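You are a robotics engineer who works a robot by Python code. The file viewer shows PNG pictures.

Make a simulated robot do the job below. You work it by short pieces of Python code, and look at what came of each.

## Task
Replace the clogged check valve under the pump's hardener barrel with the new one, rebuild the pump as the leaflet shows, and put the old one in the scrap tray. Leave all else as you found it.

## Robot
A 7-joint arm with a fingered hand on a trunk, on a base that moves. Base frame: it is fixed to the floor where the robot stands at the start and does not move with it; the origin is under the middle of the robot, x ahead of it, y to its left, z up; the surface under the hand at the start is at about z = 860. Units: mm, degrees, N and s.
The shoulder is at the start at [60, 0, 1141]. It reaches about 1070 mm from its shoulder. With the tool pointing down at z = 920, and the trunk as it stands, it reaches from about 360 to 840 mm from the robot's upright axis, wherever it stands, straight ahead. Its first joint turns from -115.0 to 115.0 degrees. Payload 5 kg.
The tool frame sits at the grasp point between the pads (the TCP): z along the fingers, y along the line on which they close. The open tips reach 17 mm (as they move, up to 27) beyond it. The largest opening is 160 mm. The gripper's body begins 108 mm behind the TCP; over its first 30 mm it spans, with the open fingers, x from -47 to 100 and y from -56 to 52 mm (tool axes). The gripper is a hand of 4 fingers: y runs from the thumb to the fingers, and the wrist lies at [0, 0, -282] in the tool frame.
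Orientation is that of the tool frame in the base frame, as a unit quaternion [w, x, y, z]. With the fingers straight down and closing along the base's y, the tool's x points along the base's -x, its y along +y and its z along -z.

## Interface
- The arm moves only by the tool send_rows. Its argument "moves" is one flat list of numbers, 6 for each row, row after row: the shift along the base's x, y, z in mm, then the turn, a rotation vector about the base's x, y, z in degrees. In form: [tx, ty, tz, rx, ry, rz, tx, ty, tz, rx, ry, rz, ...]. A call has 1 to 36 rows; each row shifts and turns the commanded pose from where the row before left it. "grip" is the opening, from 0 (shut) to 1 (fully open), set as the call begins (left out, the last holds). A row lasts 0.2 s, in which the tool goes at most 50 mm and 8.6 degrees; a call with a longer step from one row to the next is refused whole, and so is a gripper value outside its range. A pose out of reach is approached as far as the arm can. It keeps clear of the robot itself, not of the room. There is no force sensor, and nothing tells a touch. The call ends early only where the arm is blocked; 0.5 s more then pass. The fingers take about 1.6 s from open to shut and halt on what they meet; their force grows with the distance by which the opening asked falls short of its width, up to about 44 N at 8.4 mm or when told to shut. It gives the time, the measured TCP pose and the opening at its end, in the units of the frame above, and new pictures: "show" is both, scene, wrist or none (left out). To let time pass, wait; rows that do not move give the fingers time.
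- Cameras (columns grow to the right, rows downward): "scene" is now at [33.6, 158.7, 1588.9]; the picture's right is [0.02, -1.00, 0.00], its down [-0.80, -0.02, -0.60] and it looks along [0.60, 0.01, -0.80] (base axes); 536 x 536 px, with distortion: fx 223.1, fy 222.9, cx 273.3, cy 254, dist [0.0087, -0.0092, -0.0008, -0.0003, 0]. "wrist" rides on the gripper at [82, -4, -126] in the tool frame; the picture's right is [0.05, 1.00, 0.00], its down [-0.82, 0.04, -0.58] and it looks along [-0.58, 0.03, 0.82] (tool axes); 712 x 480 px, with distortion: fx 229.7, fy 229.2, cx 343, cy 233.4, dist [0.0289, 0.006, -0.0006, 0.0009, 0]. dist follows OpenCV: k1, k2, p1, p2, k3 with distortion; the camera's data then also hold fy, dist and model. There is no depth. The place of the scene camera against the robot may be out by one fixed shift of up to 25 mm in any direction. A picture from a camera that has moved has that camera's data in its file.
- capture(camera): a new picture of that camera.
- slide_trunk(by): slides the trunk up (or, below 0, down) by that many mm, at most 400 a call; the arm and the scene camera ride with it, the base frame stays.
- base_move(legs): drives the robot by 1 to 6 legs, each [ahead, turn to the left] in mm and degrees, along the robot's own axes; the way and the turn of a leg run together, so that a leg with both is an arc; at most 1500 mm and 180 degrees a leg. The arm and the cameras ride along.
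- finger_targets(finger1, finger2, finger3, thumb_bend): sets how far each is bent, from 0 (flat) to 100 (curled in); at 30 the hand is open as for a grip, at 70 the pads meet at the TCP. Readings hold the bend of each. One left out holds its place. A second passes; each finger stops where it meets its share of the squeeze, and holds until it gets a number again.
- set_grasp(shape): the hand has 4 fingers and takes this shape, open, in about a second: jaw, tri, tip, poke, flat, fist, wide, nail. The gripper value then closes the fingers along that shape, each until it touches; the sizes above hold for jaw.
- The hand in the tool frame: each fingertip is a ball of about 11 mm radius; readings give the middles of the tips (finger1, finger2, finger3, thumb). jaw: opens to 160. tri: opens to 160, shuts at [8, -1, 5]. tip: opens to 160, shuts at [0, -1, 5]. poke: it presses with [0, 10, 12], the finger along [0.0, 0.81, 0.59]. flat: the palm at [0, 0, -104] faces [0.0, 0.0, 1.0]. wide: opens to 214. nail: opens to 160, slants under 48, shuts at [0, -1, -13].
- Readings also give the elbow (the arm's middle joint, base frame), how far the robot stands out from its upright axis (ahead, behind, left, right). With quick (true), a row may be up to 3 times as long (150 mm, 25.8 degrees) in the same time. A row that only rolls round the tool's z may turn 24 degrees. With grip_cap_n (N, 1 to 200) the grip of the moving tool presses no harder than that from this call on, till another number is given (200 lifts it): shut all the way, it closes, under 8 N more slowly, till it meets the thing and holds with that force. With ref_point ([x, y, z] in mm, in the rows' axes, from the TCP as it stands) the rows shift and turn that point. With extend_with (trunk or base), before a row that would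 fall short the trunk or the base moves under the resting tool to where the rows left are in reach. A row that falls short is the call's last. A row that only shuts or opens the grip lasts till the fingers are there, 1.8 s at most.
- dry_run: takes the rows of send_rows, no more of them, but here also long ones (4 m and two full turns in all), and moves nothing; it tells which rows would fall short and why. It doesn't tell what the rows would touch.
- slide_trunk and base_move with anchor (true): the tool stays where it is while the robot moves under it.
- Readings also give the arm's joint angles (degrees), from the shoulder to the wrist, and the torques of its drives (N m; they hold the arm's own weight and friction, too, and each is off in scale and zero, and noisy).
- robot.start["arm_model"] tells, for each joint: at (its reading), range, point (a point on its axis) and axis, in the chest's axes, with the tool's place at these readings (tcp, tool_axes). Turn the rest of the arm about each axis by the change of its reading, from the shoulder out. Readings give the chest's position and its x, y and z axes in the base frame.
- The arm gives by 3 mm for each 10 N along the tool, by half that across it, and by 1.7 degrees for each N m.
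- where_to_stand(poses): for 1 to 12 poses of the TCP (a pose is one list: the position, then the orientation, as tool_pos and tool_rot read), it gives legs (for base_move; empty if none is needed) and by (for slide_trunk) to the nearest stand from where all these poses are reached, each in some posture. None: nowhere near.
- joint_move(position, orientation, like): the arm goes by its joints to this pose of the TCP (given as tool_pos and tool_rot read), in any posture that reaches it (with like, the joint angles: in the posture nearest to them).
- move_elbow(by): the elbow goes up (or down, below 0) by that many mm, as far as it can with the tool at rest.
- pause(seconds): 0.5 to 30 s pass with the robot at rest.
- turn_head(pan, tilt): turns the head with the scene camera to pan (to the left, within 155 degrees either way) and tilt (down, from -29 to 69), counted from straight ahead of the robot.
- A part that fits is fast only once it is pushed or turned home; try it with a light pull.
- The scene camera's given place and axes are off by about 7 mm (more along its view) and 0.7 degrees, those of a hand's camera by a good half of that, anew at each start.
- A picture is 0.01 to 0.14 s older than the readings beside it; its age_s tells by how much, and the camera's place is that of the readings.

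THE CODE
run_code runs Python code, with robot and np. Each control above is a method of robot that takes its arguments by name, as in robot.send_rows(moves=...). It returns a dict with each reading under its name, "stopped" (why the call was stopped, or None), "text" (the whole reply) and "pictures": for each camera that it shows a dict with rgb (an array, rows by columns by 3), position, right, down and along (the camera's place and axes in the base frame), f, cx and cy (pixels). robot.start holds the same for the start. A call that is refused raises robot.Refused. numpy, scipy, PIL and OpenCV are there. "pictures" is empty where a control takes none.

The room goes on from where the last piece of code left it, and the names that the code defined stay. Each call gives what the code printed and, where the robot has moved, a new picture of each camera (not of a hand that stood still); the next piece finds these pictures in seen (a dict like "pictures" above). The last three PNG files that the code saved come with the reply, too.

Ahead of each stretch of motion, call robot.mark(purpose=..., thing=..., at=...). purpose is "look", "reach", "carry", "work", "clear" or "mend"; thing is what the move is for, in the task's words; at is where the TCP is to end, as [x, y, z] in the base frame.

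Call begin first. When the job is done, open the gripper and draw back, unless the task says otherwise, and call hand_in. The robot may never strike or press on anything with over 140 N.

Request:
begin()

```text
The code runs in /workdir/runs/start0.
time: 0.0
tool_pos: [418.7, 120.0, 1106.6]
tool_rot: [0.0, 0.0, 1.0, 0.001]
finger_gap: 160.0
shape: jaw
bend: [30.0, 30.0, 30.0, 30.0]
fingertips: [[30.3, 89.7, 7.1], [-0.6, 89.8, 6.4], [-30.1, 89.5, 7.0], [-0.2, -91.9, 3.8]]
joint angles: [-10.6, -4.5, 7.6, 121.3, -20.2, 74.5, -92.9]
joint torques: [0.51, -14.14, 0.05, -10.3, 0.03, 0.05, 0.05]
elbow: [68.8, 7.2, 1532.5]
trunk travel left (down, up): [-750.0, 240.0]
robot x, y, heading: [-3.5, -0.5, -0.2]
stands out: [472.0, 302.0, 345.0, 345.0]
chest position: [0.5, 0.0, 1141.2]
chest axes: [[1.0, 0.0, 0.0], [0.0, 1.0, -0.0001], [0.0, 0.0001, 1.0]]
head pan, tilt: [1.2, 53.4]
at 0 s; pictures: scene, wrist
```

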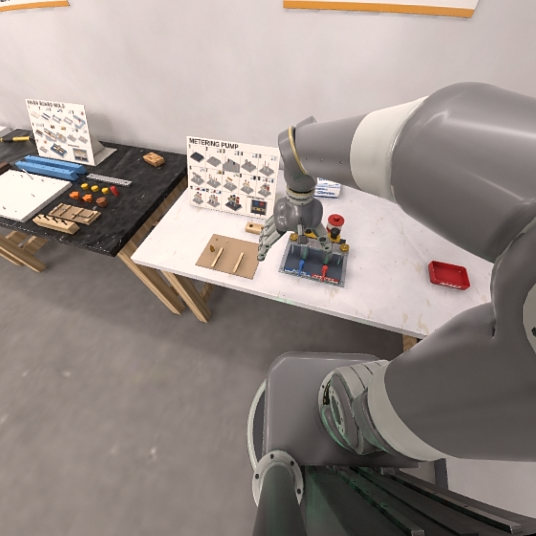

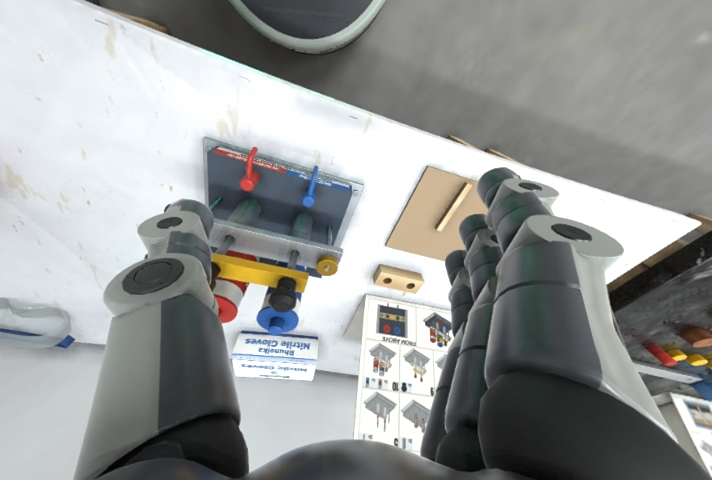

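```python
from PIL import Image
import cv2, json
print(robot.start.keys())
for k,v in robot.start.items():
    if k not in('pictures','text'): print(k,v)
P=robot.start['pictures']
for c in P:
    print(c,{k:v for k,v in P[c].items() if k!='rgb'})
def crop(p,box,s,name,rot=0):
    im=Image.fromarray(p['rgb'] if isinstance(p,dict) else p).crop(box)
    im=im.resize((int(im.width*s),int(im.height*s)),Image.LANCZOS)
    if rot: im=im.rotate(rot,expand=True)
    im.save(name)
crop(P['scene'],(170,120,370,310),5,'a.png')
crop(P['wrist'],(180,120,500,480),3,'b.png',180)
```

```text
dict_keys(['stopped', 'text', 'time', 'tool_pos', 'tool_rot', 'finger_gap', 'shape', 'bend', 'fingertips', 'joint angles', 'joint torques', 'elbow', 'trunk travel left (down, up)', 'robot x, y, heading', 'stands out', 'chest position', 'chest axes', 'head pan, tilt', 'pictures', 'arm_model'])
stopped None
time 0.0
tool_pos [418.7, 120.0, 1106.6]
tool_rot [0.0, 0.0, 1.0, 0.001]
finger_gap 160.0
shape jaw
bend [30.0, 30.0, 30.0, 30.0]
fingertips [[30.3, 89.7, 7.1], [-0.6, 89.8, 6.4], [-30.1, 89.5, 7.0], [-0.2, -91.9, 3.8]]
joint angles [-10.6, -4.5, 7.6, 121.3, -20.2, 74.5, -92.9]
joint torques [0.51, -14.14, 0.05, -10.3, 0.03, 0.05, 0.05]
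elbow [68.8, 7.2, 1532.5]
trunk travel left (down, up) [-750.0, 240.0]
robot x, y, heading [-3.5, -0.5, -0.2]
stands out [472.0, 302.0, 345.0, 345.0]
chest position [0.5, 0.0, 1141.2]
chest axes [[1.0, 0.0, 0.0], [0.0, 1.0, -0.0001], [0.0, 0.0001, 1.0]]
head pan, tilt [1.2, 53.4]
arm_model {'at': [-10.6, -4.52, 7.65, 121.25, -20.15, 74.51, -92.89], 'range': [[-112.0, 112.0], [-18.0, 155.0], [-147.0, 147.0], [2.0, 147.0], [-164.0, 164.0], [-164.0, 164.0], [-172.0, 172.0]], 'point': [[60.0, -0.1, -99.9], [60.0, -0.1, 0.1], [51.0, -1.8, 115.8], [67.4, 6.6, 388.8], [191.1, 47.1, 367.5], [418.2, 120.6, 247.1], [418.2, 120.6, 177.1]], 'axis': [[0.0, 0.0001, -1.0], [-0.184, 0.9829, 0.0001], [-0.0774, -0.0146, 0.9969], [-0.3128, 0.9498, -0.0104], [0.8495, 0.2748, -0.4504], [0.0438, 0.8649, -0.5001], [0.0, 0.0001, -1.0]], 'slides': [False, False, False, False, False, False, False], 'tcp': [418.2, 120.6, -34.7], 'tool_axes': [[-1.0, 0.0001, 0.0], [0.0001, 1.0, 0.0001], [0.0, 0.0001, -1.0]]}
scene {'position': array([  33.6,  158.7, 1588.9]), 'right': array([ 2.150e-02, -9.998e-01,  1.000e-04]), 'down': array([-0.8026, -0.0173, -0.5963]), 'along': array([ 0.5961,  0.0127, -0.8028]), 'f': 223.1, 'cx': 273.3, 'cy': 254.0, 'fy': 222.9, 'dist': array([ 0.0087, -0.0092, -0.0008, -0.0003,  0.    ]), 'model': 'radial', 'age_s': 0.132}
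wrist {'position': array([ 336.5,  117.4, 1231.8]), 'right': array([-5.100e-02,  9.987e-01,  3.000e-04]), 'down': array([0.8158, 0.0415, 0.5767]), 'along': array([ 0.576 ,  0.0297, -0.8169]), 'f': 229.7, 'cx': 343.0, 'cy': 233.4, 'fy': 229.2, 'dist': array([ 0.0289,  0.006 , -0.0006,  0.0009,  0.    ]), 'model': 'radial', 'age_s': 0.14}
at 0 s; pictures: a.png, b.png
```

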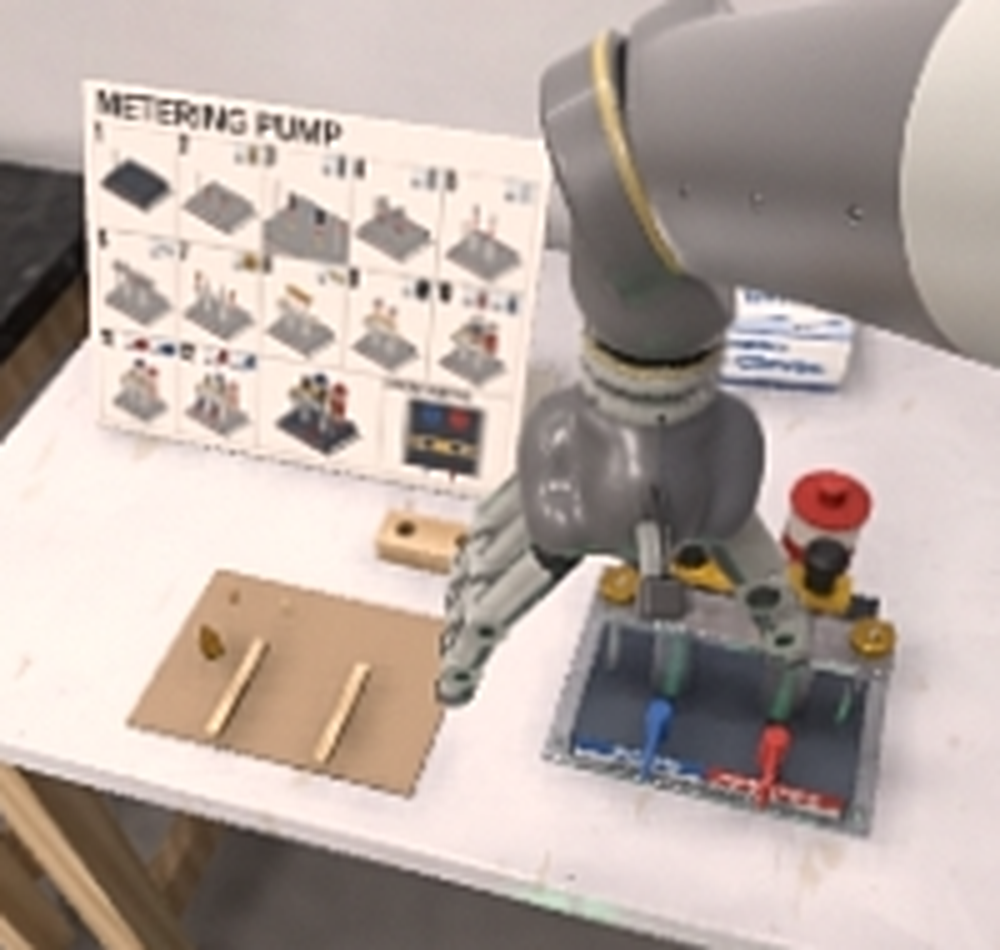

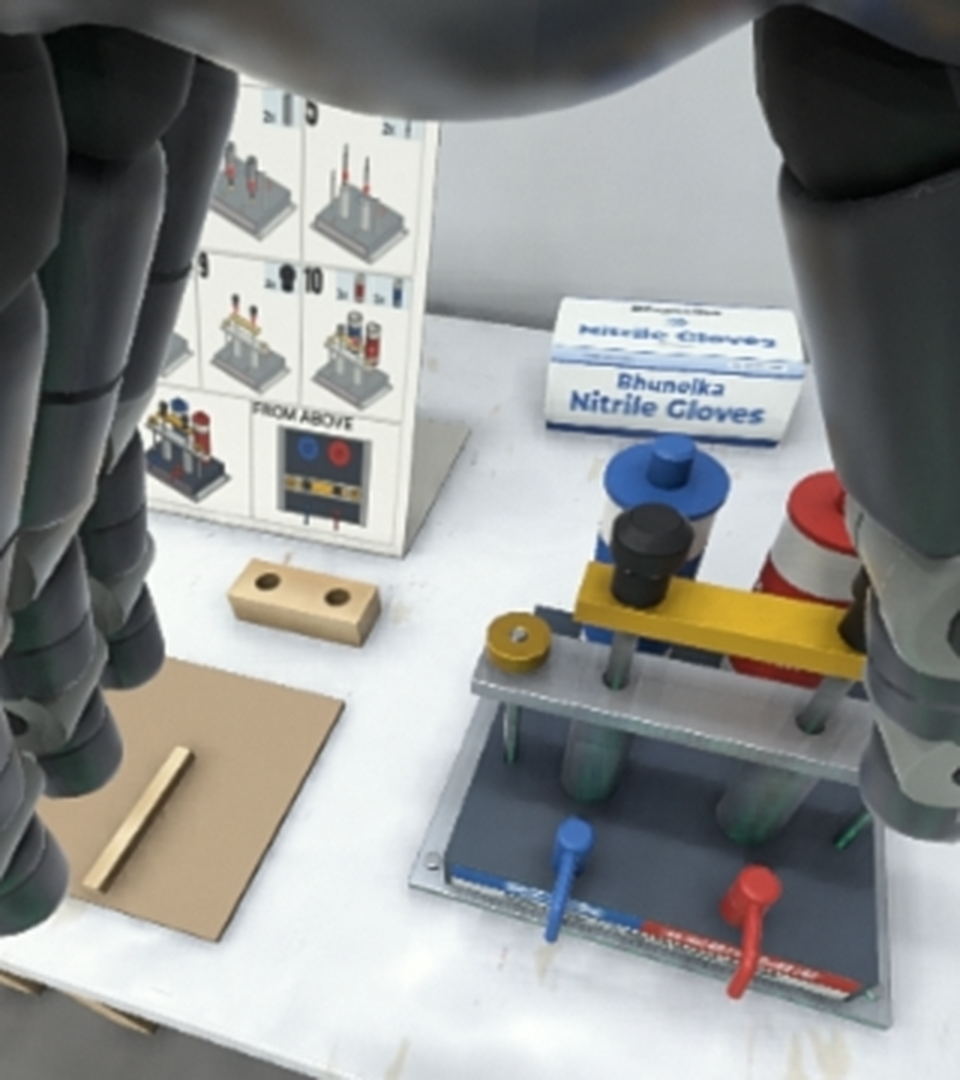

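```python
from scipy.spatial.transform import Rotation as R
from scipy.optimize import least_squares
np.set_printoptions(precision=1,suppress=True,linewidth=150)
def KD(p): return np.array([[p['f'],0,p['cx']],[0,p.get('fy',p['f']),p['cy']],[0,0,1.]]),np.array(p['dist'],float)
def Rc(p): return np.array([p['right'],p['down'],p['along']],float).T
def ray(p,u,v):
    K,D=KD(p); x=cv2.undistortPoints(np.array([[[u,v]]],float),K,D)[0,0]
    d=Rc(p)@np.array([x[0],x[1],1]); return d/np.linalg.norm(d)
def onz(p,u,v,z):
    d=ray(p,u,v); o=np.array(p['position'],float); return o+d*(z-o[2])/d[2]
def proj(p,X):
    X=np.atleast_2d(np.array(X,float)); K,D=KD(p)
    Xc=(X-np.array(p['position']))@Rc(p)
    return cv2.projectPoints(Xc,np.zeros(3),np.zeros(3),K,D)[0][:,0,:]
def tri(obs):
    A=np.zeros((3,3));b=np.zeros(3)
    for p,u,v in obs:
        d=ray(p,u,v);M=np.eye(3)-np.outer(d,d);A+=M;b+=M@np.array(p['position'])
    X=np.linalg.solve(A,b)
    return X,[ (proj(p,X)[0]-[u,v]).round(1).tolist() for p,u,v in obs]
S0,W0=P['scene'],P['wrist']
def s0(x,y): return (170+x/5-.5,120+y/5-.5)
def w0(x,y): return (500-x/3-.5,480-y/3-.5)
for n,a,b in [('mat NR',(413,795),(218,940)),('plate NL',(543,757),(410,884)),('plate NR',(868,832),(890,1025)),('nutL',(620,580),(519,635)),('hole1',(405,528),(267,581)),('red spout',(775,737),(759,883)),('blue spout',(658,708),(574,831)),('stick near',(320,760),(94,886)),('stick far',(362,665),(183,750))]:
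    print(n,tri([(S0,*s0(*a)),(W0,*w0(*b))]),onz(S0,*s0(*a),860),onz(W0,*w0(*b),860))
for n,a in [('leaf BL',(97,425)),('leaf BR',(500,500)),('mat NL',(128,722)),('mat FL',(220,570)),('valve?',(210,650)),('x',(235,597)),('y',(287,605))]:
    print(n,onz(S0,*s0(*a),860))
print('leaf BR',onz(W0,*w0(403,557),860))
print('tray',onz(S0,449,275,870))
crop(S0,(190,225,270,290),12,'a.png')
crop(S0,(180,130,290,225),9,'b.png')
```

```text
mat NR (array([445.2, 246.7, 888.2]), [[-0.6, -0.8], [-1.5, -2.1]]) [458.2 247.5 860. ] [457.4 260.6 860. ]
plate NL (array([482. , 153.6, 883.6]), [[-0.9, -0.6], [-2.0, -1.6]]) [494.1 150.  860. ] [494.6 159.8 860. ]
plate NR (array([431.7, -88. , 863.8]), [[-0.0, 0.1], [-0.1, 0.1]]) [434.1 -89.5 860. ] [432.6 -89.9 860. ]
nutL (array([ 460.9,  110.3, 1103.5]), [[-0.3, 0.3], [-1.0, 0.9]]) [676.7  84.8 860. ] [694.   99.2 860. ]
hole1 (array([672.2, 266. , 924.3]), [[-0.0, 0.1], [-0.1, 0.2]]) [734.7 276.3 860. ] [741.7 297.1 860. ]
red spout (array([481.6, -17.3, 912.7]), [[0.0, -0.0], [0.1, -0.1]]) [516.4 -30.8 860. ] [505.7 -39.7 860. ]
blue spout (array([509.1,  68.3, 906.6]), [[-0.8, 0.1], [-1.8, 0.1]]) [542.  59. 860.] [533.4  64.5 860. ]
stick near (array([468. , 314.8, 896.3]), [[-0.3, -0.7], [-0.7, -1.7]]) [487.6 321.4 860. ] [485.2 338.6 860. ]
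stick far (array([547.8, 290.6, 905.7]), [[-0.1, -0.5], [-0.2, -1.1]]) [579.7 298.8 860. ] [580.  316.1 860. ]
leaf BL [865.7 586.8 860. ]
leaf BR [772.1 191.9 860. ]
mat NL [519.5 476.8 860. ]
mat FL [680.6 433.5 860. ]
valve? [592.4 425.8 860. ]
x [650.1 415.1 860. ]
y [642.2 369.3 860. ]
leaf BR [775.7 193.8 860. ]
tray [ 483.  -490.3  870. ]
at 0 s; pictures: a.png, b.png
```

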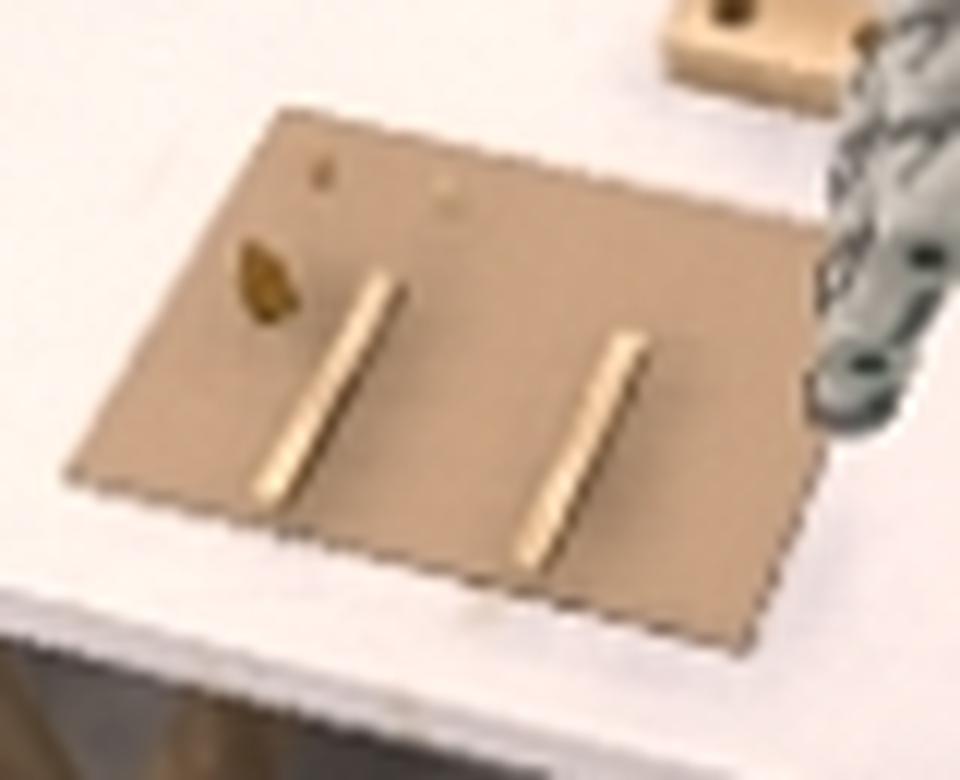

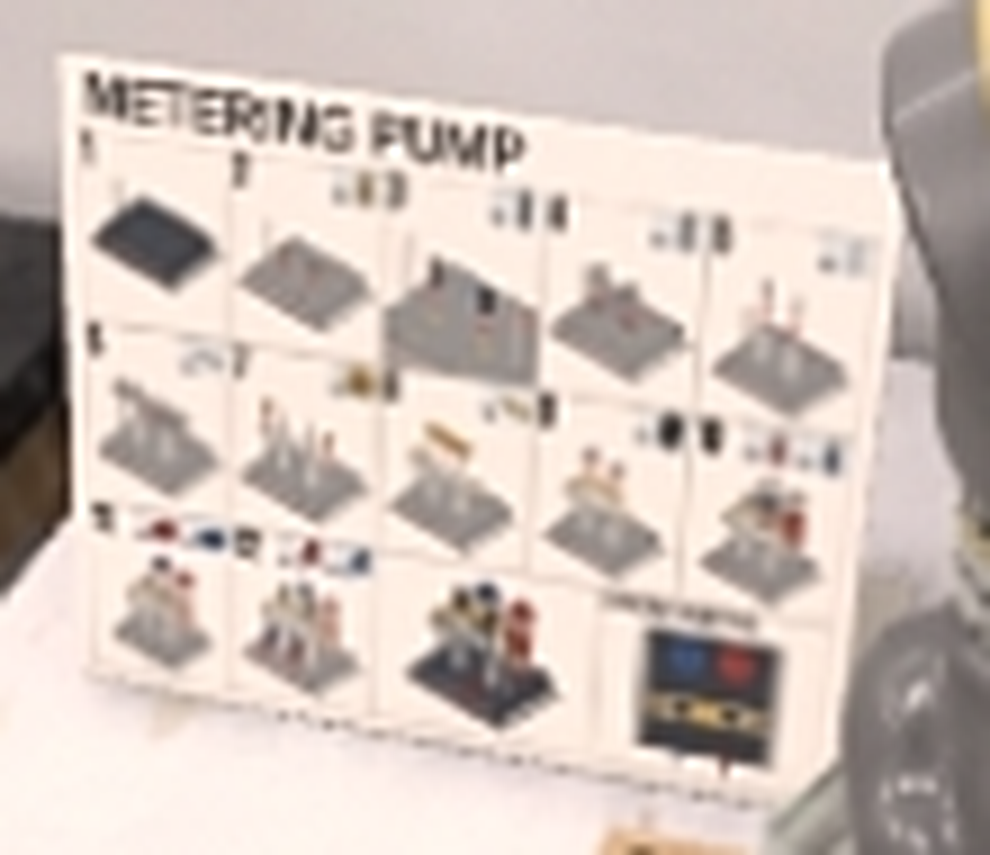

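```python
def sb(x,y): return (180+x/9-.5,130+y/9-.5)
px=[sb(82,682),sb(828,812),sb(895,165),sb(60,52)]
def corners(q):
    x,y,a,l,w,h=q
    e=np.array([np.sin(a),-np.cos(a),0]); f=np.array([np.cos(a),np.sin(a),0]); u=f*np.sin(l)+np.array([0,0,np.cos(l)])
    o=np.array([x,y,862]); return np.array([o,o+e*w,o+e*w+u*h,o+u*h])
r=least_squares(lambda q:(proj(S0,corners(q))-px).ravel(),[865,587,-.23,.25,400,300])
print(r.x,np.degrees(r.x[2:4]),r.fun); LC=corners(r.x); print(LC)
def Rq(q): return R.from_quat([q[1],q[2],q[3],q[0]])
def qR(r): x=r.as_quat(); return [x[3],x[0],x[1],x[2]]
R0=Rq(robot.start['tool_rot'])
print(R0.as_matrix())
CAMP=R0.inv().apply(W0['position']-np.array(robot.start['tool_pos'])); CAMR=R0.inv().as_matrix()@Rc(W0)
np.set_printoptions(precision=3); print(CAMP,CAMR); np.set_printoptions(precision=1)
help(robot.send_rows); print([m for m in dir(robot) if not m.startswith('_')])
```

```text
[858.4 584.9  -0.2   0.5 409.7 299.6] [-12.6  29.5] [ 0.2 -0.1 -0.5 -0.   0.5 -0.2 -0.2  0.3]
[[ 858.4  584.9  862. ]
 [ 768.9  185.1  862. ]
 [ 912.6  152.9 1122.9]
 [1002.1  552.7 1122.9]]
[[-1.  0.  0.]
 [ 0.  1.  0.]
 [ 0.  0. -1.]]
[  82.2     -2.35  -125.205] [[ 0.051 -0.816 -0.576]
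 [ 0.999  0.043  0.028]
 [ 0.002 -0.577  0.817]]
Help on function call in module __main__:

call(**given)

['Refused', 'start']
at 0 s; pictures: none, as the robot has not moved
```

```python
RD=R.from_matrix(np.diag([-1.,1,-1]))
def ori(yaw,tilt=0,roll=0):
    return R.from_euler('z',yaw,degrees=True)*R.from_euler('y',-tilt,degrees=True)*R.from_euler('x',roll,degrees=True)*RD
def vcam(pos,rot):
    M=rot.as_matrix()@CAMR
    return dict(W0,position=np.array(pos)+rot.apply(CAMP),right=M[:,0],down=M[:,1],along=M[:,2])
class St: pass
st=St(); st.p=np.array(robot.start['tool_pos'],float); st.r=ori(0); st.last=robot.start; LOG=[]
def plan(wps,v=40,w=7.5,p0=None,r0=None,blend=0.35,ease=True):
    # wps: list of (pos, rot or None); corners are rounded, speed eased at both ends
    ps=[st.p if p0 is None else np.array(p0,float)]; rs=[st.r if r0 is None else r0]
    for p,r in wps: ps.append(np.array(p,float)); rs.append(rs[-1] if r is None else r)
    Pp=[];Rr=[];T=[0]
    for i in range(len(ps)-1):
        T.append(T[-1]+max(np.linalg.norm(ps[i+1]-ps[i])/v,np.degrees((rs[i+1]*rs[i].inv()).magnitude())/w,1e-6))
    T=np.array(T)
    def lin(t):
        i=min(max(np.searchsorted(T,t)-1,0),len(ps)-2); a=(t-T[i])/(T[i+1]-T[i])
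        return ps[i]+a*(ps[i+1]-ps[i]), R.from_rotvec(a*(rs[i+1]*rs[i].inv()).as_rotvec())*rs[i]
    def at(t):
        for i in range(1,len(ps)-1):
            b=min(blend*min(T[i]-T[i-1],T[i+1]-T[i]),1.2)
            if b>0 and abs(t-T[i])<b:
                s=(t-T[i]+b)/(2*b); pa,_=lin(T[i]-b); pb,_=lin(T[i]+b)
                return (1-s)**2*pa+2*s*(1-s)*ps[i]+s*s*pb, lin(t)[1]
        return lin(t)
    n=max(1,int(np.ceil(T[-1]+(1 if ease and T[-1]>1 else 0)-1e-6)))
    wt=np.ones(n)
    if ease and n>2: wt[0]=wt[-1]=.5
    ts=np.cumsum(wt)/wt.sum()*T[-1]
    rows=[];pp,pr=ps[0],rs[0]
    for t in ts:
        p,r=at(t); rows.append(list(p-pp)+list(np.degrees((r*pr.inv()).as_rotvec()))); pp,pr=p,r
    return np.array(rows),ps[-1],rs[-1]
def rep(o):
    st.last=o
    r=Rq(o['tool_rot'])
    print('t',o['time'],'pos',o['tool_pos'],'err',(np.array(o['tool_pos'])-st.p).round(1),'rot err',np.degrees((r*st.r.inv()).as_rotvec()).round(1),'gap',o['finger_gap'],'stop',o['stopped'])
    print('   J',o['joint angles'],'T',o['joint torques'])
def send(rows,**kw):
    rows=np.array(rows,float).reshape(-1,6)
    for i in range(0,len(rows),36):
        c=rows[i:i+36]
        o=robot.send_rows(moves=[round(float(x),4) for x in c.ravel()],**kw)
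        for q in c: st.p=st.p+q[:3]; st.r=R.from_rotvec(np.radians(q[3:]))*st.r
        LOG.append(o); rep(o)
        if o['stopped']: print(o['text']); break
    return o
def go(wps,v=40,w=7.5,blend=0.35,ease=True,**kw):
    return send(plan(wps,v,w,blend=blend,ease=ease)[0],**kw)
def dry(wps,**kw):
    rows=plan(wps,**kw)[0]; o=robot.dry_run(moves=[round(float(x),3) for x in rows.ravel()]); print(len(rows),o['text'])
e=(LC[1]-LC[0]);e/=np.linalg.norm(e);u=LC[3]-LC[0];u/=np.linalg.norm(u);nn=np.cross(e,u)
rl=ori(-12.6,15)
cam=LC[3]+e*185-u*25+nn*190
tcp=cam-rl.apply(CAMP); print(nn,cam,tcp)
vc=vcam(tcp,rl)
for hh in (30,120,210,300): print(proj(vc,[LC[3]+e*x-u*hh for x in (0,82,164,246,328,410)]).ravel())
for t in robot.start['fingertips']:
    X=tcp+rl.apply(t)-LC[3]; print(X@nn-11,X@u)
def vert(p,b,t,z0):
    B=onz(p,*b,z0); d=ray(p,*t); o=p['position']; s=((B-o)[:2]@d[:2])/(d[:2]@d[:2]); return B,o+s*d
print(vert(W0,w0(512,760),w0(519,635),885)); print(vert(W0,w0(590,780),w0(655,525),885))
dry([((560,350,1090),ori(-12.6,0)),(tcp,rl)])
```

```text
[-0.8  0.2  0.5] [ 788.3  411.  1194.5] [ 897.9  388.9 1094.9]
[562.  278.6 460.2 273.9 360.6 269.8 259.4 266.  152.4 262.4  32.5 259.1]
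[548.4 175.2 454.9 171.7 363.  167.5 269.7 162.6 171.9 156.6  64.2 148.7]
[539.1  85.2 451.5  82.6 365.4  78.3 278.   72.4 186.6  64.5  86.7  53.5]
[533.    3.5 449.7   1.5 367.8  -2.9 284.7  -9.6 197.9 -19.3 103.5 -33.1]
49.32882988779256 -83.11441043389435
27.761858534843682 -60.974781032965005
6.283682931445817 -40.743497747750325
29.803927397211474 -59.36265168585031
(array([566.3, 103.6, 885. ]), array([566.4, 105.7, 992.7]))
(array([554.5,  57.4, 885. ]), array([ 554.9,   58.9, 1066.1]))
17 would fall short: row 13, 14, 15, 16, 17 (row 13: the arm is stretched; short by 20.0 mm and 1.0 degrees; no clear posture reaches the last pose from here; it does with the base 200.0 mm ahead and 0.0 to the left and the trunk moved by 150.0; with extend_with the robot looks for a place from which the rows are in reach)
fingertips at the last pose, as now bent (base frame): [[890.0, 484.0, 1080.0], [919.0, 477.0, 1088.0], [947.0, 471.0, 1095.0], [878.0, 300.0, 1091.0]]
at 0 s; pictures: scene, wrist
```

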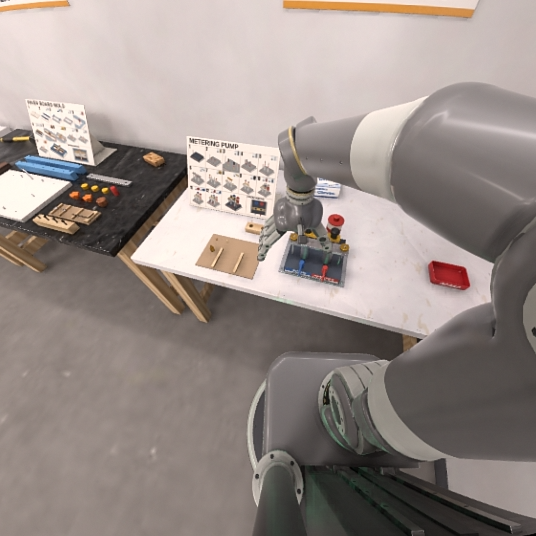

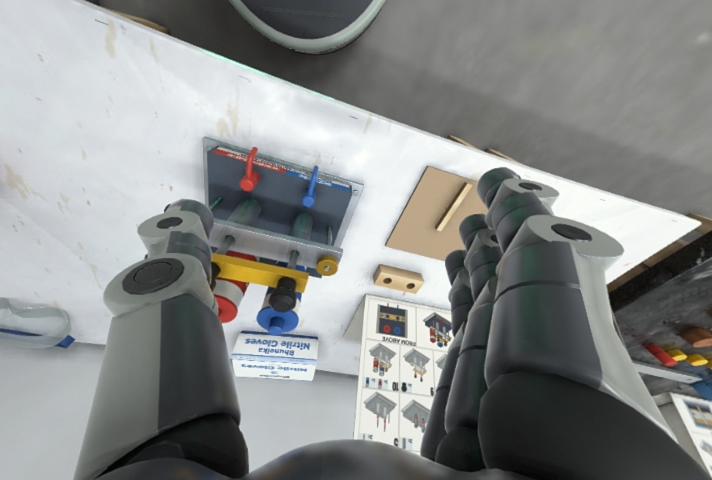

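```python
for yaw,tilt,cam in [(-8,42,(775,400,1160)),(-5,38,(770,395,1160)),(0,40,(780,385,1160))]:
    rl=ori(yaw,tilt); tcp=np.array(cam)-rl.apply(CAMP); vc=vcam(tcp,rl); print(yaw,tilt,tcp,'dist',(cam-LC[3])@nn)
    for hh in (30,120,210,300): print(proj(vc,[LC[3]+e*x-u*hh for x in (0,82,164,246,328,410)]).ravel())
    print([(round((tcp+rl.apply(t)-LC[3])@nn-11),round((tcp+rl.apply(t)-LC[3])@u)) for t in robot.start['fingertips']])
    dry([((560,350,1090),ori(-12.6,0)),(tcp,rl)])
```

```text
-8 42 [ 918.8  382.2 1122. ] dist 182.21571678277965
[551.  219.2 459.3 213.1 363.1 206.2 258.3 198.3 138.4 188.8 -11.9 175.8]
[598.1  99.9 490.5  89.9 378.4  76.6 254.6  58.7 107.   32.5 -98.4 -13.4]
[ 681.9  -85.6  544.1 -100.   403.2 -126.2  243.3 -171.3   29.4 -257.  -350.8 -450.9]
[  900.1  -505.1   685.6  -537.6   467.9  -626.5   190.3  -831.5  -317.9 -1332.2 -1685.7 -2698.5]
[(36, -57), (27, -27), (17, 0), (17, -20)]
17 would fall short: row 16, 17 (row 16: the arm is stretched; short by 34.0 mm and 4.0 degrees; no clear posture reaches the last pose from here; it does with the base 100.0 mm ahead and 0.0 to the left; it does with the tool turned by [13.0, -23.0, 14.0] degrees about the base axes; with extend_with the robot looks for a place from which the rows are in reach)
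fingertips at the last pose, as now bent (base frame): [[913.0, 474.0, 1096.0], [935.0, 471.0, 1117.0], [957.0, 468.0, 1137.0], [908.0, 291.0, 1119.0]]
-5 38 [ 911.5  385.  1111.9] dist 185.5127987648391
[530.1 239.3 447.4 232.2 357.  224.3 254.3 215.1 131.3 203.9 -32.7 188.4]
[563.6 135.1 472.4 122.1 372.4 106.1 257.2  85.5 114.4  56.2 -93.7   5.6]
[ 613.2   -2.3  508.6  -24.   393.7  -53.8  257.8  -97.8   74.2 -173.  -250.1 -337.8]
[  703.5  -219.2   574.9  -260.9   431.7  -328.6   248.2  -451.5   -57.7  -719.1  -816.  -1445.4]
[(44, -71), (33, -43), (21, -16), (15, -30)]
17 would fall short: row 16, 17 (row 16: the arm is stretched; short by 40.0 mm and 4.0 degrees; no clear posture reaches the last pose from here; it does with the base 100.0 mm ahead and 0.0 to the left and the trunk moved by 150.0; it does with the tool turned by [15.0, -23.0, 13.0] degrees about the base axes; with extend_with the robot looks for a place from which the rows are in reach)
fingertips at the last pose, as now bent (base frame): [[900.0, 477.0, 1087.0], [924.0, 475.0, 1106.0], [947.0, 473.0, 1124.0], [906.0, 294.0, 1108.0]]
0 40 [ 923.4  387.3 1116.9] dist 175.1127189157899
[ 517.3  232.3  441.   223.1  351.2  212.1  239.9  198.1   90.1  178.6 -161.2  143.9]
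[ 555.9  129.7  472.4  110.1  372.7   84.4  245.3   48.5   59.4  -11.6 -332.7 -162.7]
[  613.6    -9.4   519.5   -47.5   404.4  -102.1   246.7  -193.2   -40.6  -403.3 -1054.  -1234.7]
[   721.7   -240.7    613.2   -331.     471.3   -490.5    225.4   -863.1   -577.3  -2211.   -6591.8 -10737.8]
[(42, -65), (32, -37), (22, -9), (0, -16)]
17 would fall short: row 16, 17 (row 16: the arm is stretched; short by 32.0 mm and 3.0 degrees; the last pose is in reach with the trunk moved by 150.0 mm; with extend_with the robot looks for a place from which the rows are in reach)
fingertips at the last pose, as now bent (base frame): [[905.0, 478.0, 1092.0], [928.0, 478.0, 1111.0], [951.0, 478.0, 1131.0], [926.0, 296.0, 1114.0]]
at 0 s; pictures: scene, wrist
```

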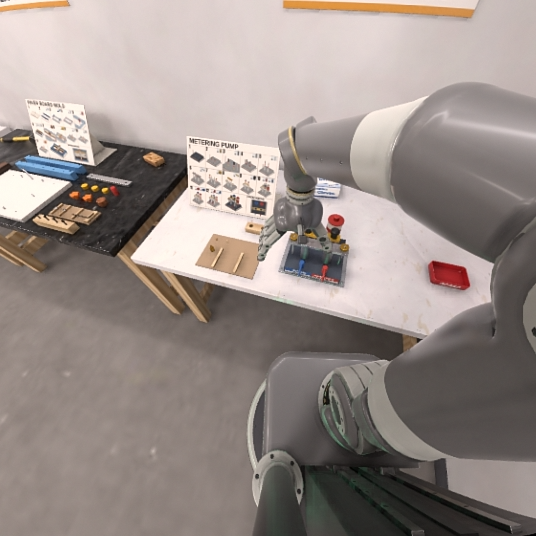

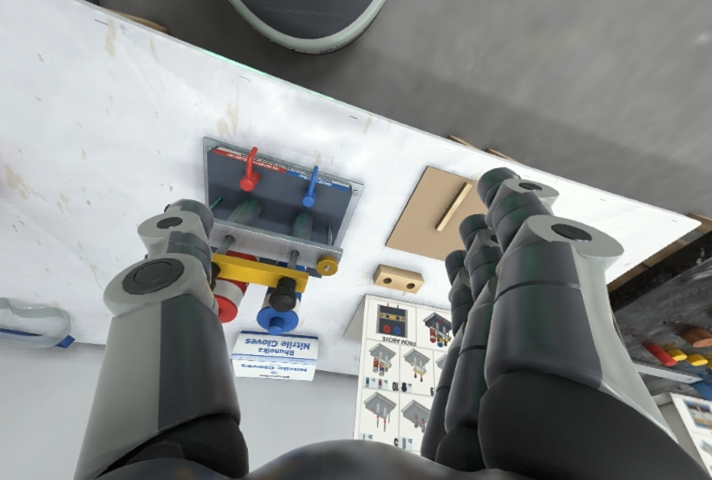

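```python
rl=ori(8,36); camL=np.array((750,385,1150)); tcpL=camL-rl.apply(CAMP); vc=vcam(tcpL,rl); print(tcpL,'dist',(camL-LC[3])@nn)
for hh in (30,120,210,300): print(proj(vc,[LC[3]+e*x-u*hh for x in (0,82,164,246,328,410)]).ravel())
print([(round((tcpL+rl.apply(t)-LC[3])@nn-11),round((tcpL+rl.apply(t)-LC[3])@u)) for t in robot.start['fingertips']])
dry([((470,290,1095),ori(0,2)),((620,385,1050),ori(0,8)),(tcpL,rl)])
robot.mark(purpose='look',thing='leaflet',at=[round(x) for x in tcpL])
o=go([((470,290,1095),ori(0,2)),((620,385,1050),ori(0,8))],show='both')
W1,S1=o['pictures']['wrist'],o['pictures']['scene']
crop(W1,(180,20,540,480),3,'a.png',180)
crop(S1,(260,180,380,300),8,'b.png')
```

```text
[ 888.4  406.8 1097. ] dist 195.6870051798225
[ 453.7  266.9  393.3  258.7  316.7  248.4  213.8  234.7   59.2  214.5 -258.4  174.9]
[ 478.3  189.2  417.   170.7  338.2  146.4  230.2  111.8   60.1   53.9 -347.2  -99.2]
[ 507.7  100.3  445.3   68.4  363.6   24.3  247.1  -43.6   41.6 -179.3 -641.2 -690.4]
[  545.4    -6.8   482.2   -59.7   396.8  -138.6   264.   -280.7   -38.4  -666.  -1748.7 -2880.7]
[(78, -107), (67, -79), (55, -53), (14, -47)]
17 would fall short: row 17 (row 17: the arm is stretched; short by 10.0 mm and 1.0 degrees; the last pose is in reach with the trunk moved by 50.0 mm; with extend_with the robot looks for a place from which the rows are in reach)
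fingertips at the last pose, as now bent (base frame): [[855.0, 494.0, 1073.0], [879.0, 498.0, 1091.0], [903.0, 501.0, 1108.0], [903.0, 317.0, 1093.0]]
t 3.3 pos [619.6, 383.7, 1048.8] err [-0.4 -1.3 -1.2] rot err [0.2 0.1 0. ] gap 160.0 stop None
   J [-27.8, 37.5, 13.8, 73.3, -35.9, 75.9, -67.2] T [0.53, -34.67, 2.03, -10.45, -0.11, -0.15, -0.02]
at 3 s; pictures: scene, wrist, a.png, b.png
```

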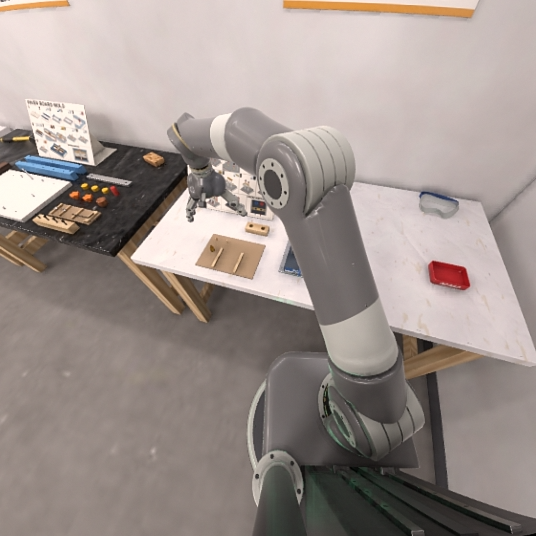

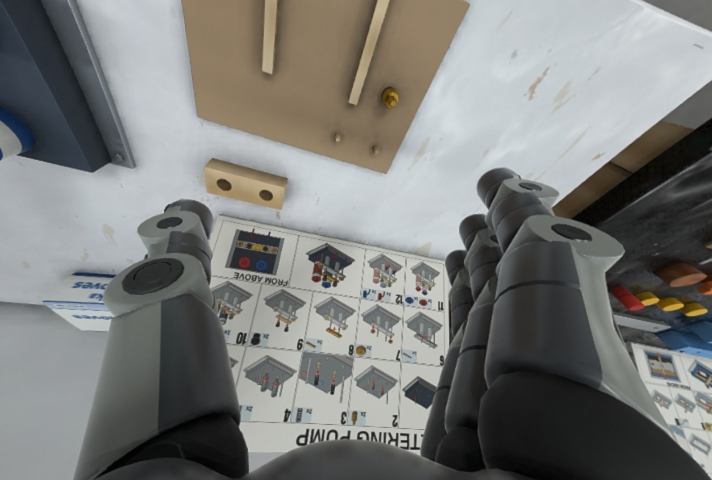

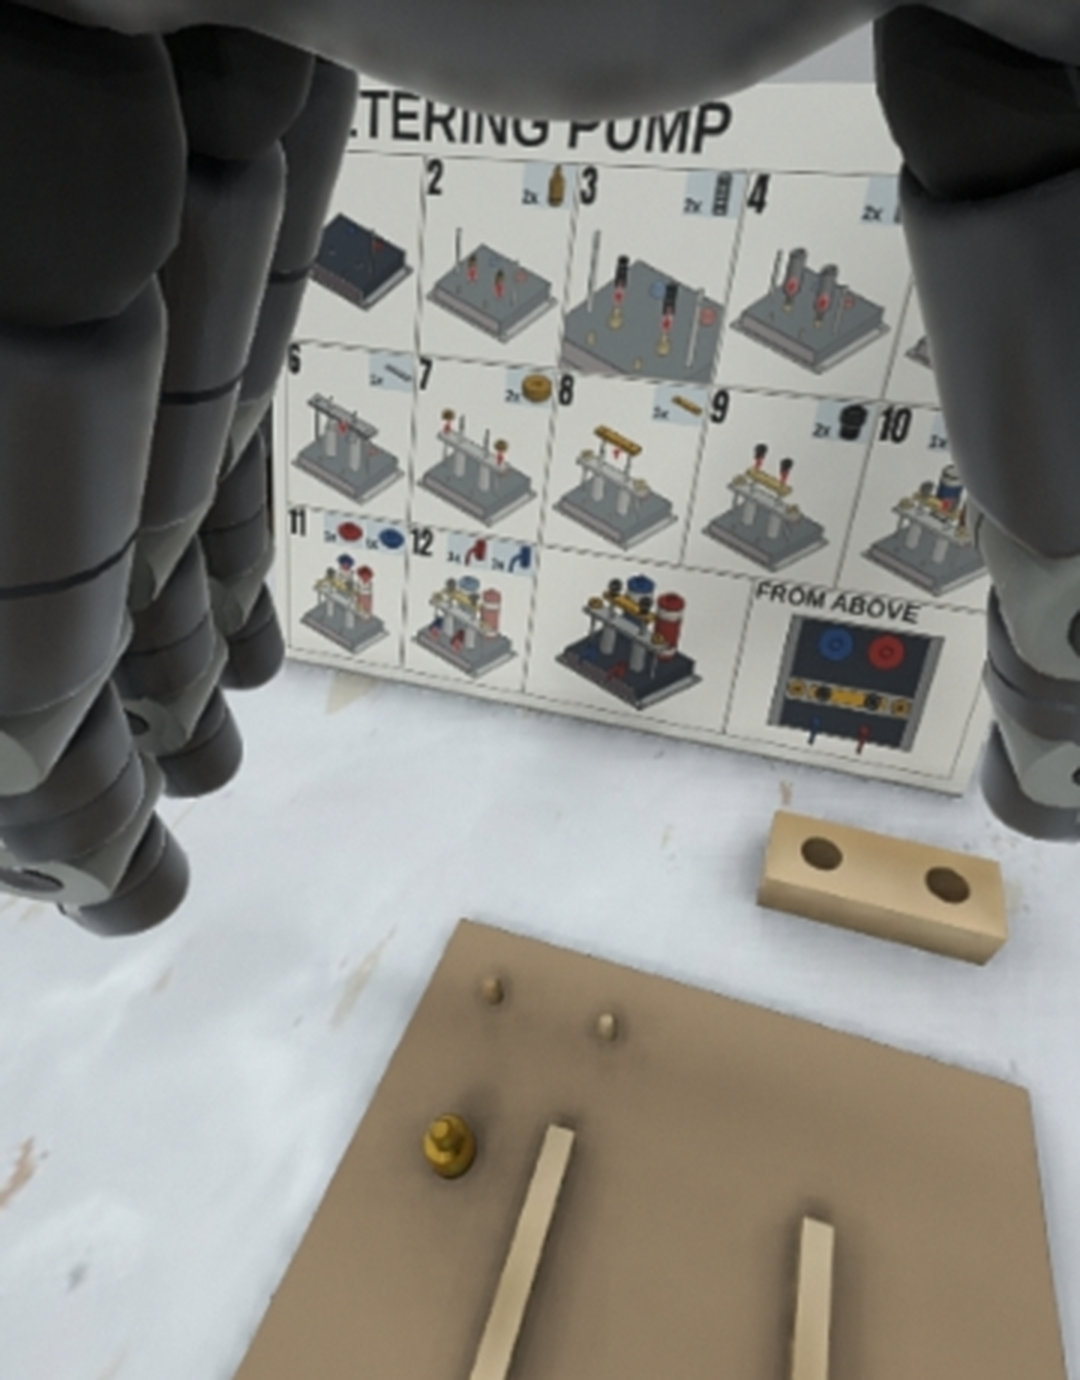

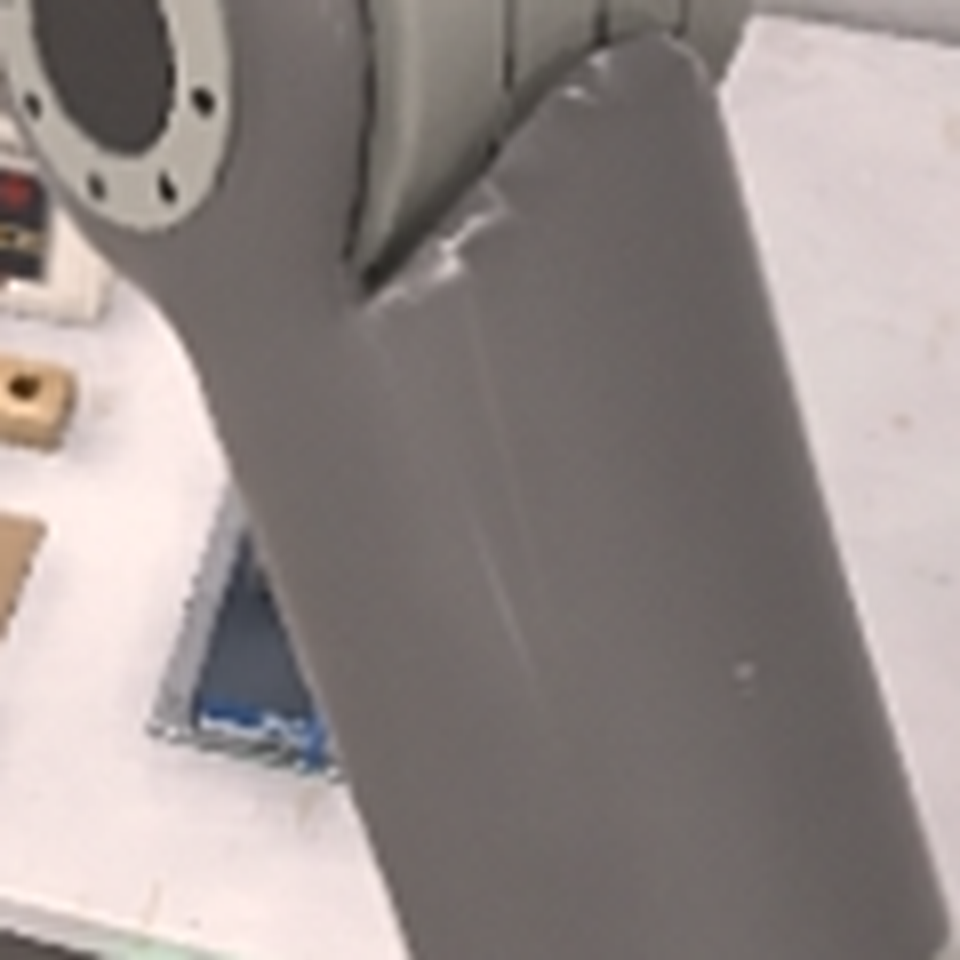

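```python
crop(W1,(230,280,450,440),6,'a.png',180)
crop(W0,(355,290,455,450),7,'b.png',180)
def w1(x,y): return (540-x/3-.5,480-y/3-.5)
for n,a,b in [('leaf BR',w0(403,557),w1(962,795)),('hole1',w0(267,581),w1(822,853)),('hole2',w0(338,597),w1(947,885)),('matFR',w0(345,701),w1(1028,1089)),('stickfar',w0(183,748),w1(818,1220)),('blue',w0(306,446),w1(835,644)),('red',w0(339,453),w1(885,652)),('knob icon',w0(288,277),w1(853,422))]:
    print(n,tri([(W0,*a),(W1,*b)]))
crop(W1,(300,60,430,190),8,'c.png',180)
```

```text
leaf BR (array([764. , 191.7, 870.3]), [[-0.0, 0.1], [0.1, -0.2]])
hole1 (array([706.8, 281.4, 892.5]), [[-0.1, 0.2], [0.1, -0.3]])
hole2 (array([693.8, 228.5, 891.7]), [[-0.0, 0.1], [0.0, -0.1]])
matFR (array([616.7, 214.5, 871.9]), [[-0.0, 0.1], [0.1, -0.1]])
stickfar (array([568. , 305.4, 880.7]), [[-0.0, 0.1], [0.1, -0.1]])
blue (array([812.8, 265.3, 931.5]), [[-0.0, 0.1], [0.0, -0.1]])
red (array([809.1, 240. , 929.7]), [[-0.0, 0.3], [0.1, -0.4]])
knob icon (array([ 869.8,  270.1, 1021.7]), [[0.1, 0.4], [0.1, -0.6]])
at 3 s; pictures: a.png, b.png, c.png
```

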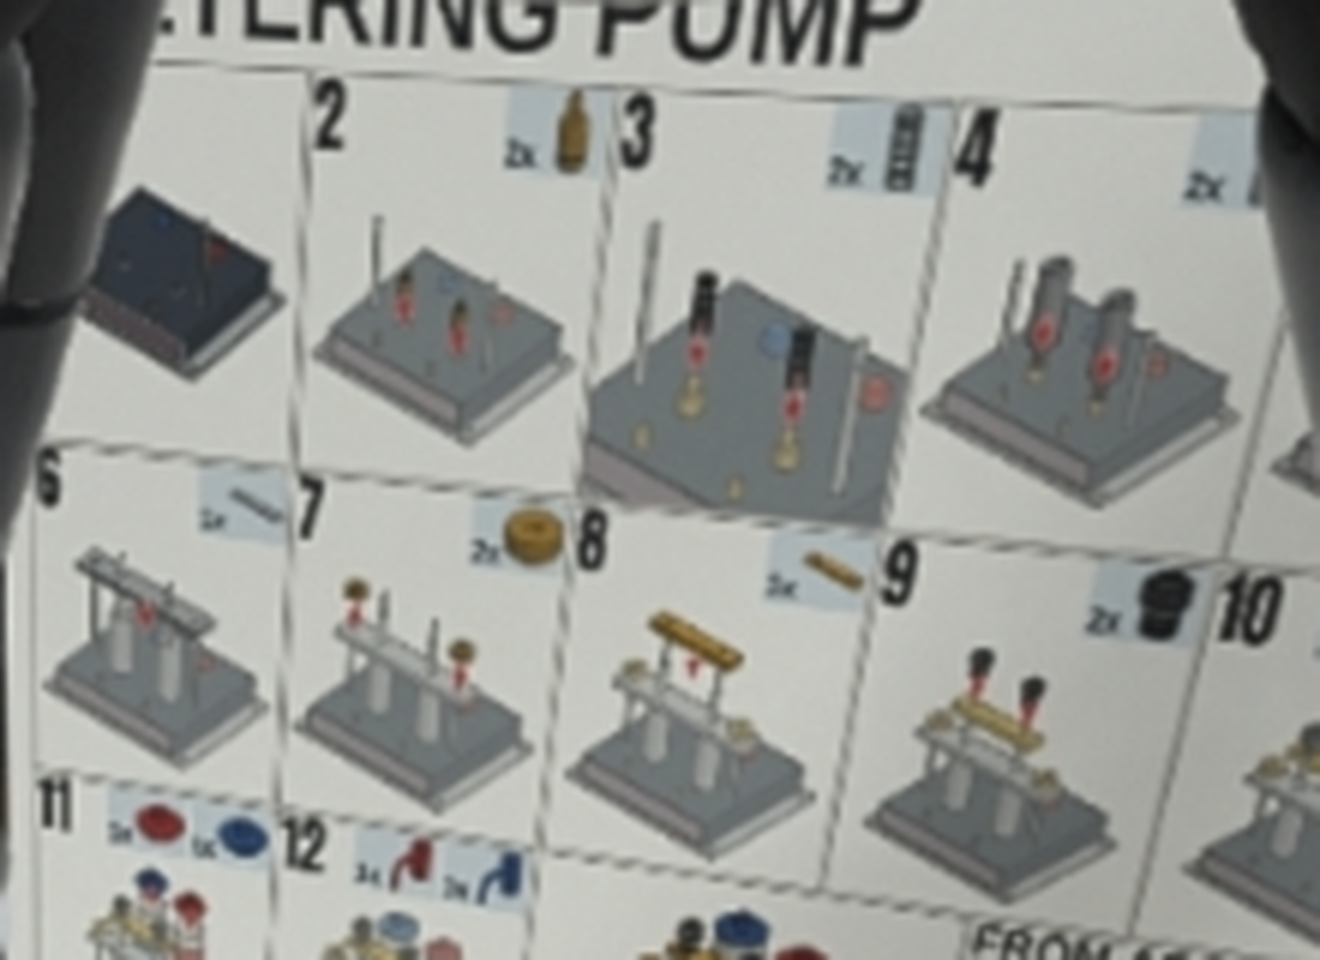

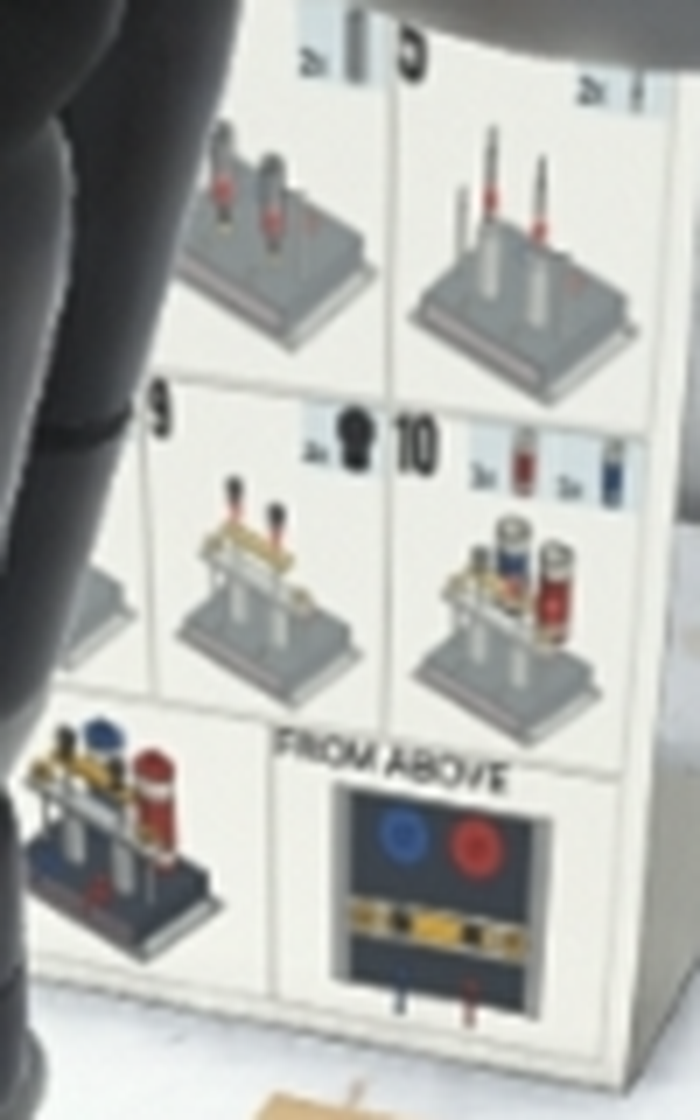

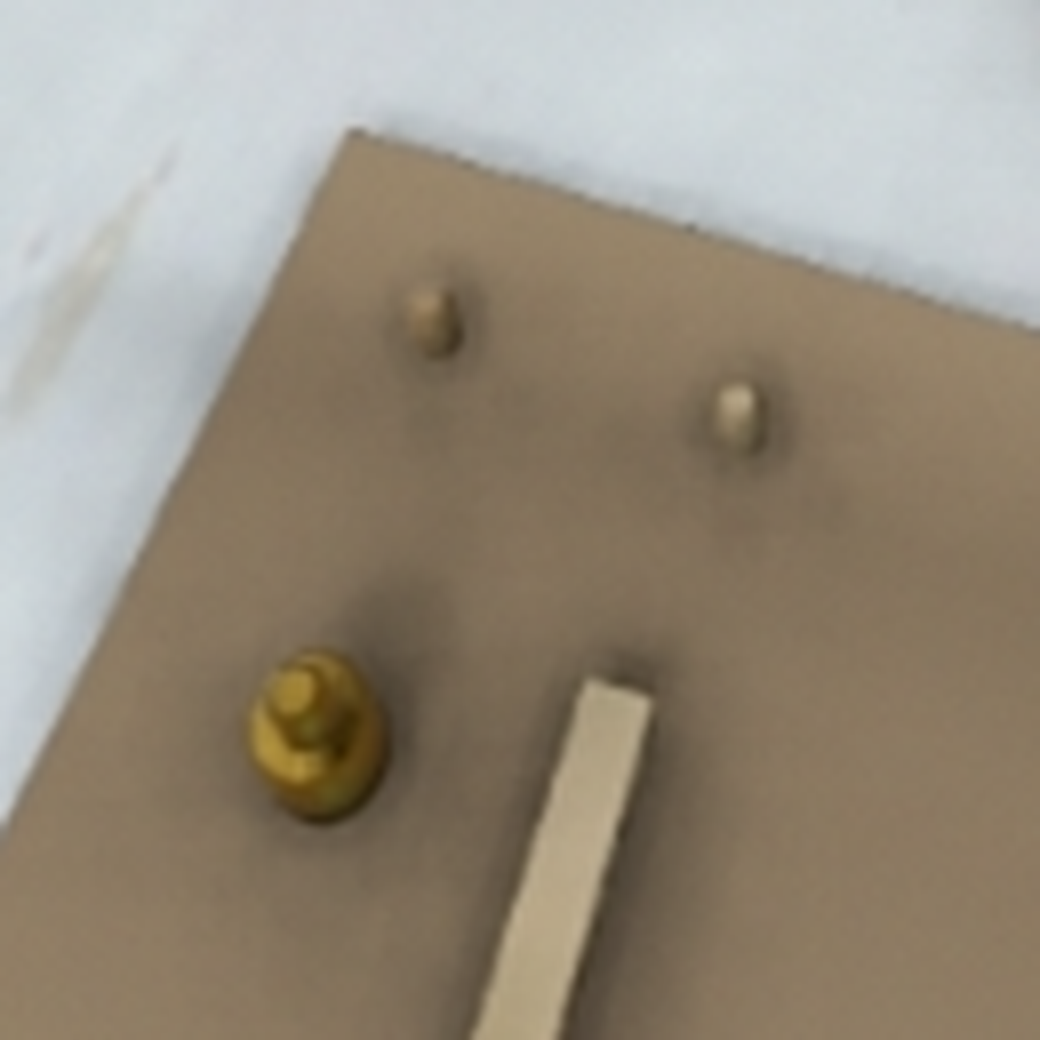

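```python
for yaw,tilt,cam in [(-3,28,(725,390,1125)),(0,30,(735,385,1125)),(0,32,(735,380,1115))]:
    rl=ori(yaw,tilt); tcp=np.array(cam)-rl.apply(CAMP); vc=vcam(tcp,rl); print(yaw,tilt,tcp,'dist',(cam-LC[3])@nn)
    for hh in (40,125,210,295): print(proj(vc,[LC[3]+e*x-u*hh for x in (0,82,164,246,328,410)]).ravel())
    print([(round((tcp+rl.apply(t)-LC[3])@nn-11),round((tcp+rl.apply(t)-LC[3])@u)) for t in robot.start['fingertips']])
    dry([(tcp,rl)])
print((np.array([869.8,270.1,1021.7])-LC[3])@nn,(np.array([812.8, 265.3, 931.5])-LC[3])@nn)
```

```text
-3 28 [ 856.3  385.5 1053. ] dist 205.58859027821643
[506.6 316.4 433.8 311.  353.4 305.5 261.8 299.8 152.8 294.   11.6 288.4]
[519.  235.6 445.9 225.9 365.1 215.1 273.2 202.5 163.7 187.1  21.9 166.5]
[533.4 152.  459.3 137.8 377.6 121.1 284.2 100.8 172.2  74.4  24.6  35.6]
[ 550.9   62.8  475.1   43.5  391.3   19.8  295.1  -10.4  177.7  -52.2   16.9 -118.7]
[(70, -149), (54, -123), (38, -99), (30, -107)]
7 would fall short: row 7 (row 7: the arm is stretched; short by 5.0 mm and 0.0 degrees; the last pose is in reach with the trunk moved by 50.0 mm; with extend_with the robot looks for a place from which the rows are in reach)
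fingertips at the last pose, as now bent (base frame): [[837.0, 477.0, 1033.0], [863.0, 476.0, 1047.0], [890.0, 474.0, 1061.0], [853.0, 294.0, 1049.0]]
0 30 [ 868.8  387.3 1057.7] dist 196.13998940039983
[497.6 307.  427.6 301.1 347.2 294.8 251.3 287.7 130.3 279.8 -42.5 270.9]
[513.9 227.2 443.2 215.4 361.9 201.5 264.7 184.5 141.4 162.3 -36.9 128.4]
[532.8 142.4 460.9 124.  377.9 101.5 278.1  72.6 149.2  32.  -45.8 -37.5]
[ 555.9   49.3  481.9   22.8  396.2  -11.   291.7  -56.7  151.3 -127.1  -80.3 -263.4]
[(65, -142), (50, -115), (35, -91), (18, -95)]
8 would fall short: row 8 (row 8: the arm is stretched; short by 7.0 mm and 1.0 degrees; the last pose is in reach with the trunk moved by 50.0 mm; with extend_with the robot looks for a place from which the rows are in reach)
fingertips at the last pose, as now bent (base frame): [[845.0, 478.0, 1037.0], [871.0, 478.0, 1052.0], [897.0, 478.0, 1067.0], [870.0, 296.0, 1053.0]]
0 32 [ 871.1  382.3 1052.4] dist 190.27143097344776
[503.5 308.5 433.4 303.3 352.7 297.7 256.3 291.7 134.3 285.  -41.  278. ]
[522.4 228.3 450.8 216.9 368.2 203.5 269.  187.  142.1 165.1 -44.3 131.3]
[545.  140.8 471.2 122.2 385.7  99.2 282.   69.4 146.2  26.5 -66.5 -50.2]
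[ 573.3   41.2  496.3   13.3  406.6  -22.9  295.6  -73.1  142.5 -154.  -129.3 -324.4]
[(58, -145), (45, -118), (30, -93), (12, -98)]
8 every row is in reach
fingertips at the last pose, as now bent (base frame): [[848.0, 473.0, 1031.0], [874.0, 473.0, 1046.0], [899.0, 473.0, 1062.0], [873.0, 291.0, 1048.0]]
8.940368563140401 12.10848692769632
at 3 s; pictures: scene, wrist
```

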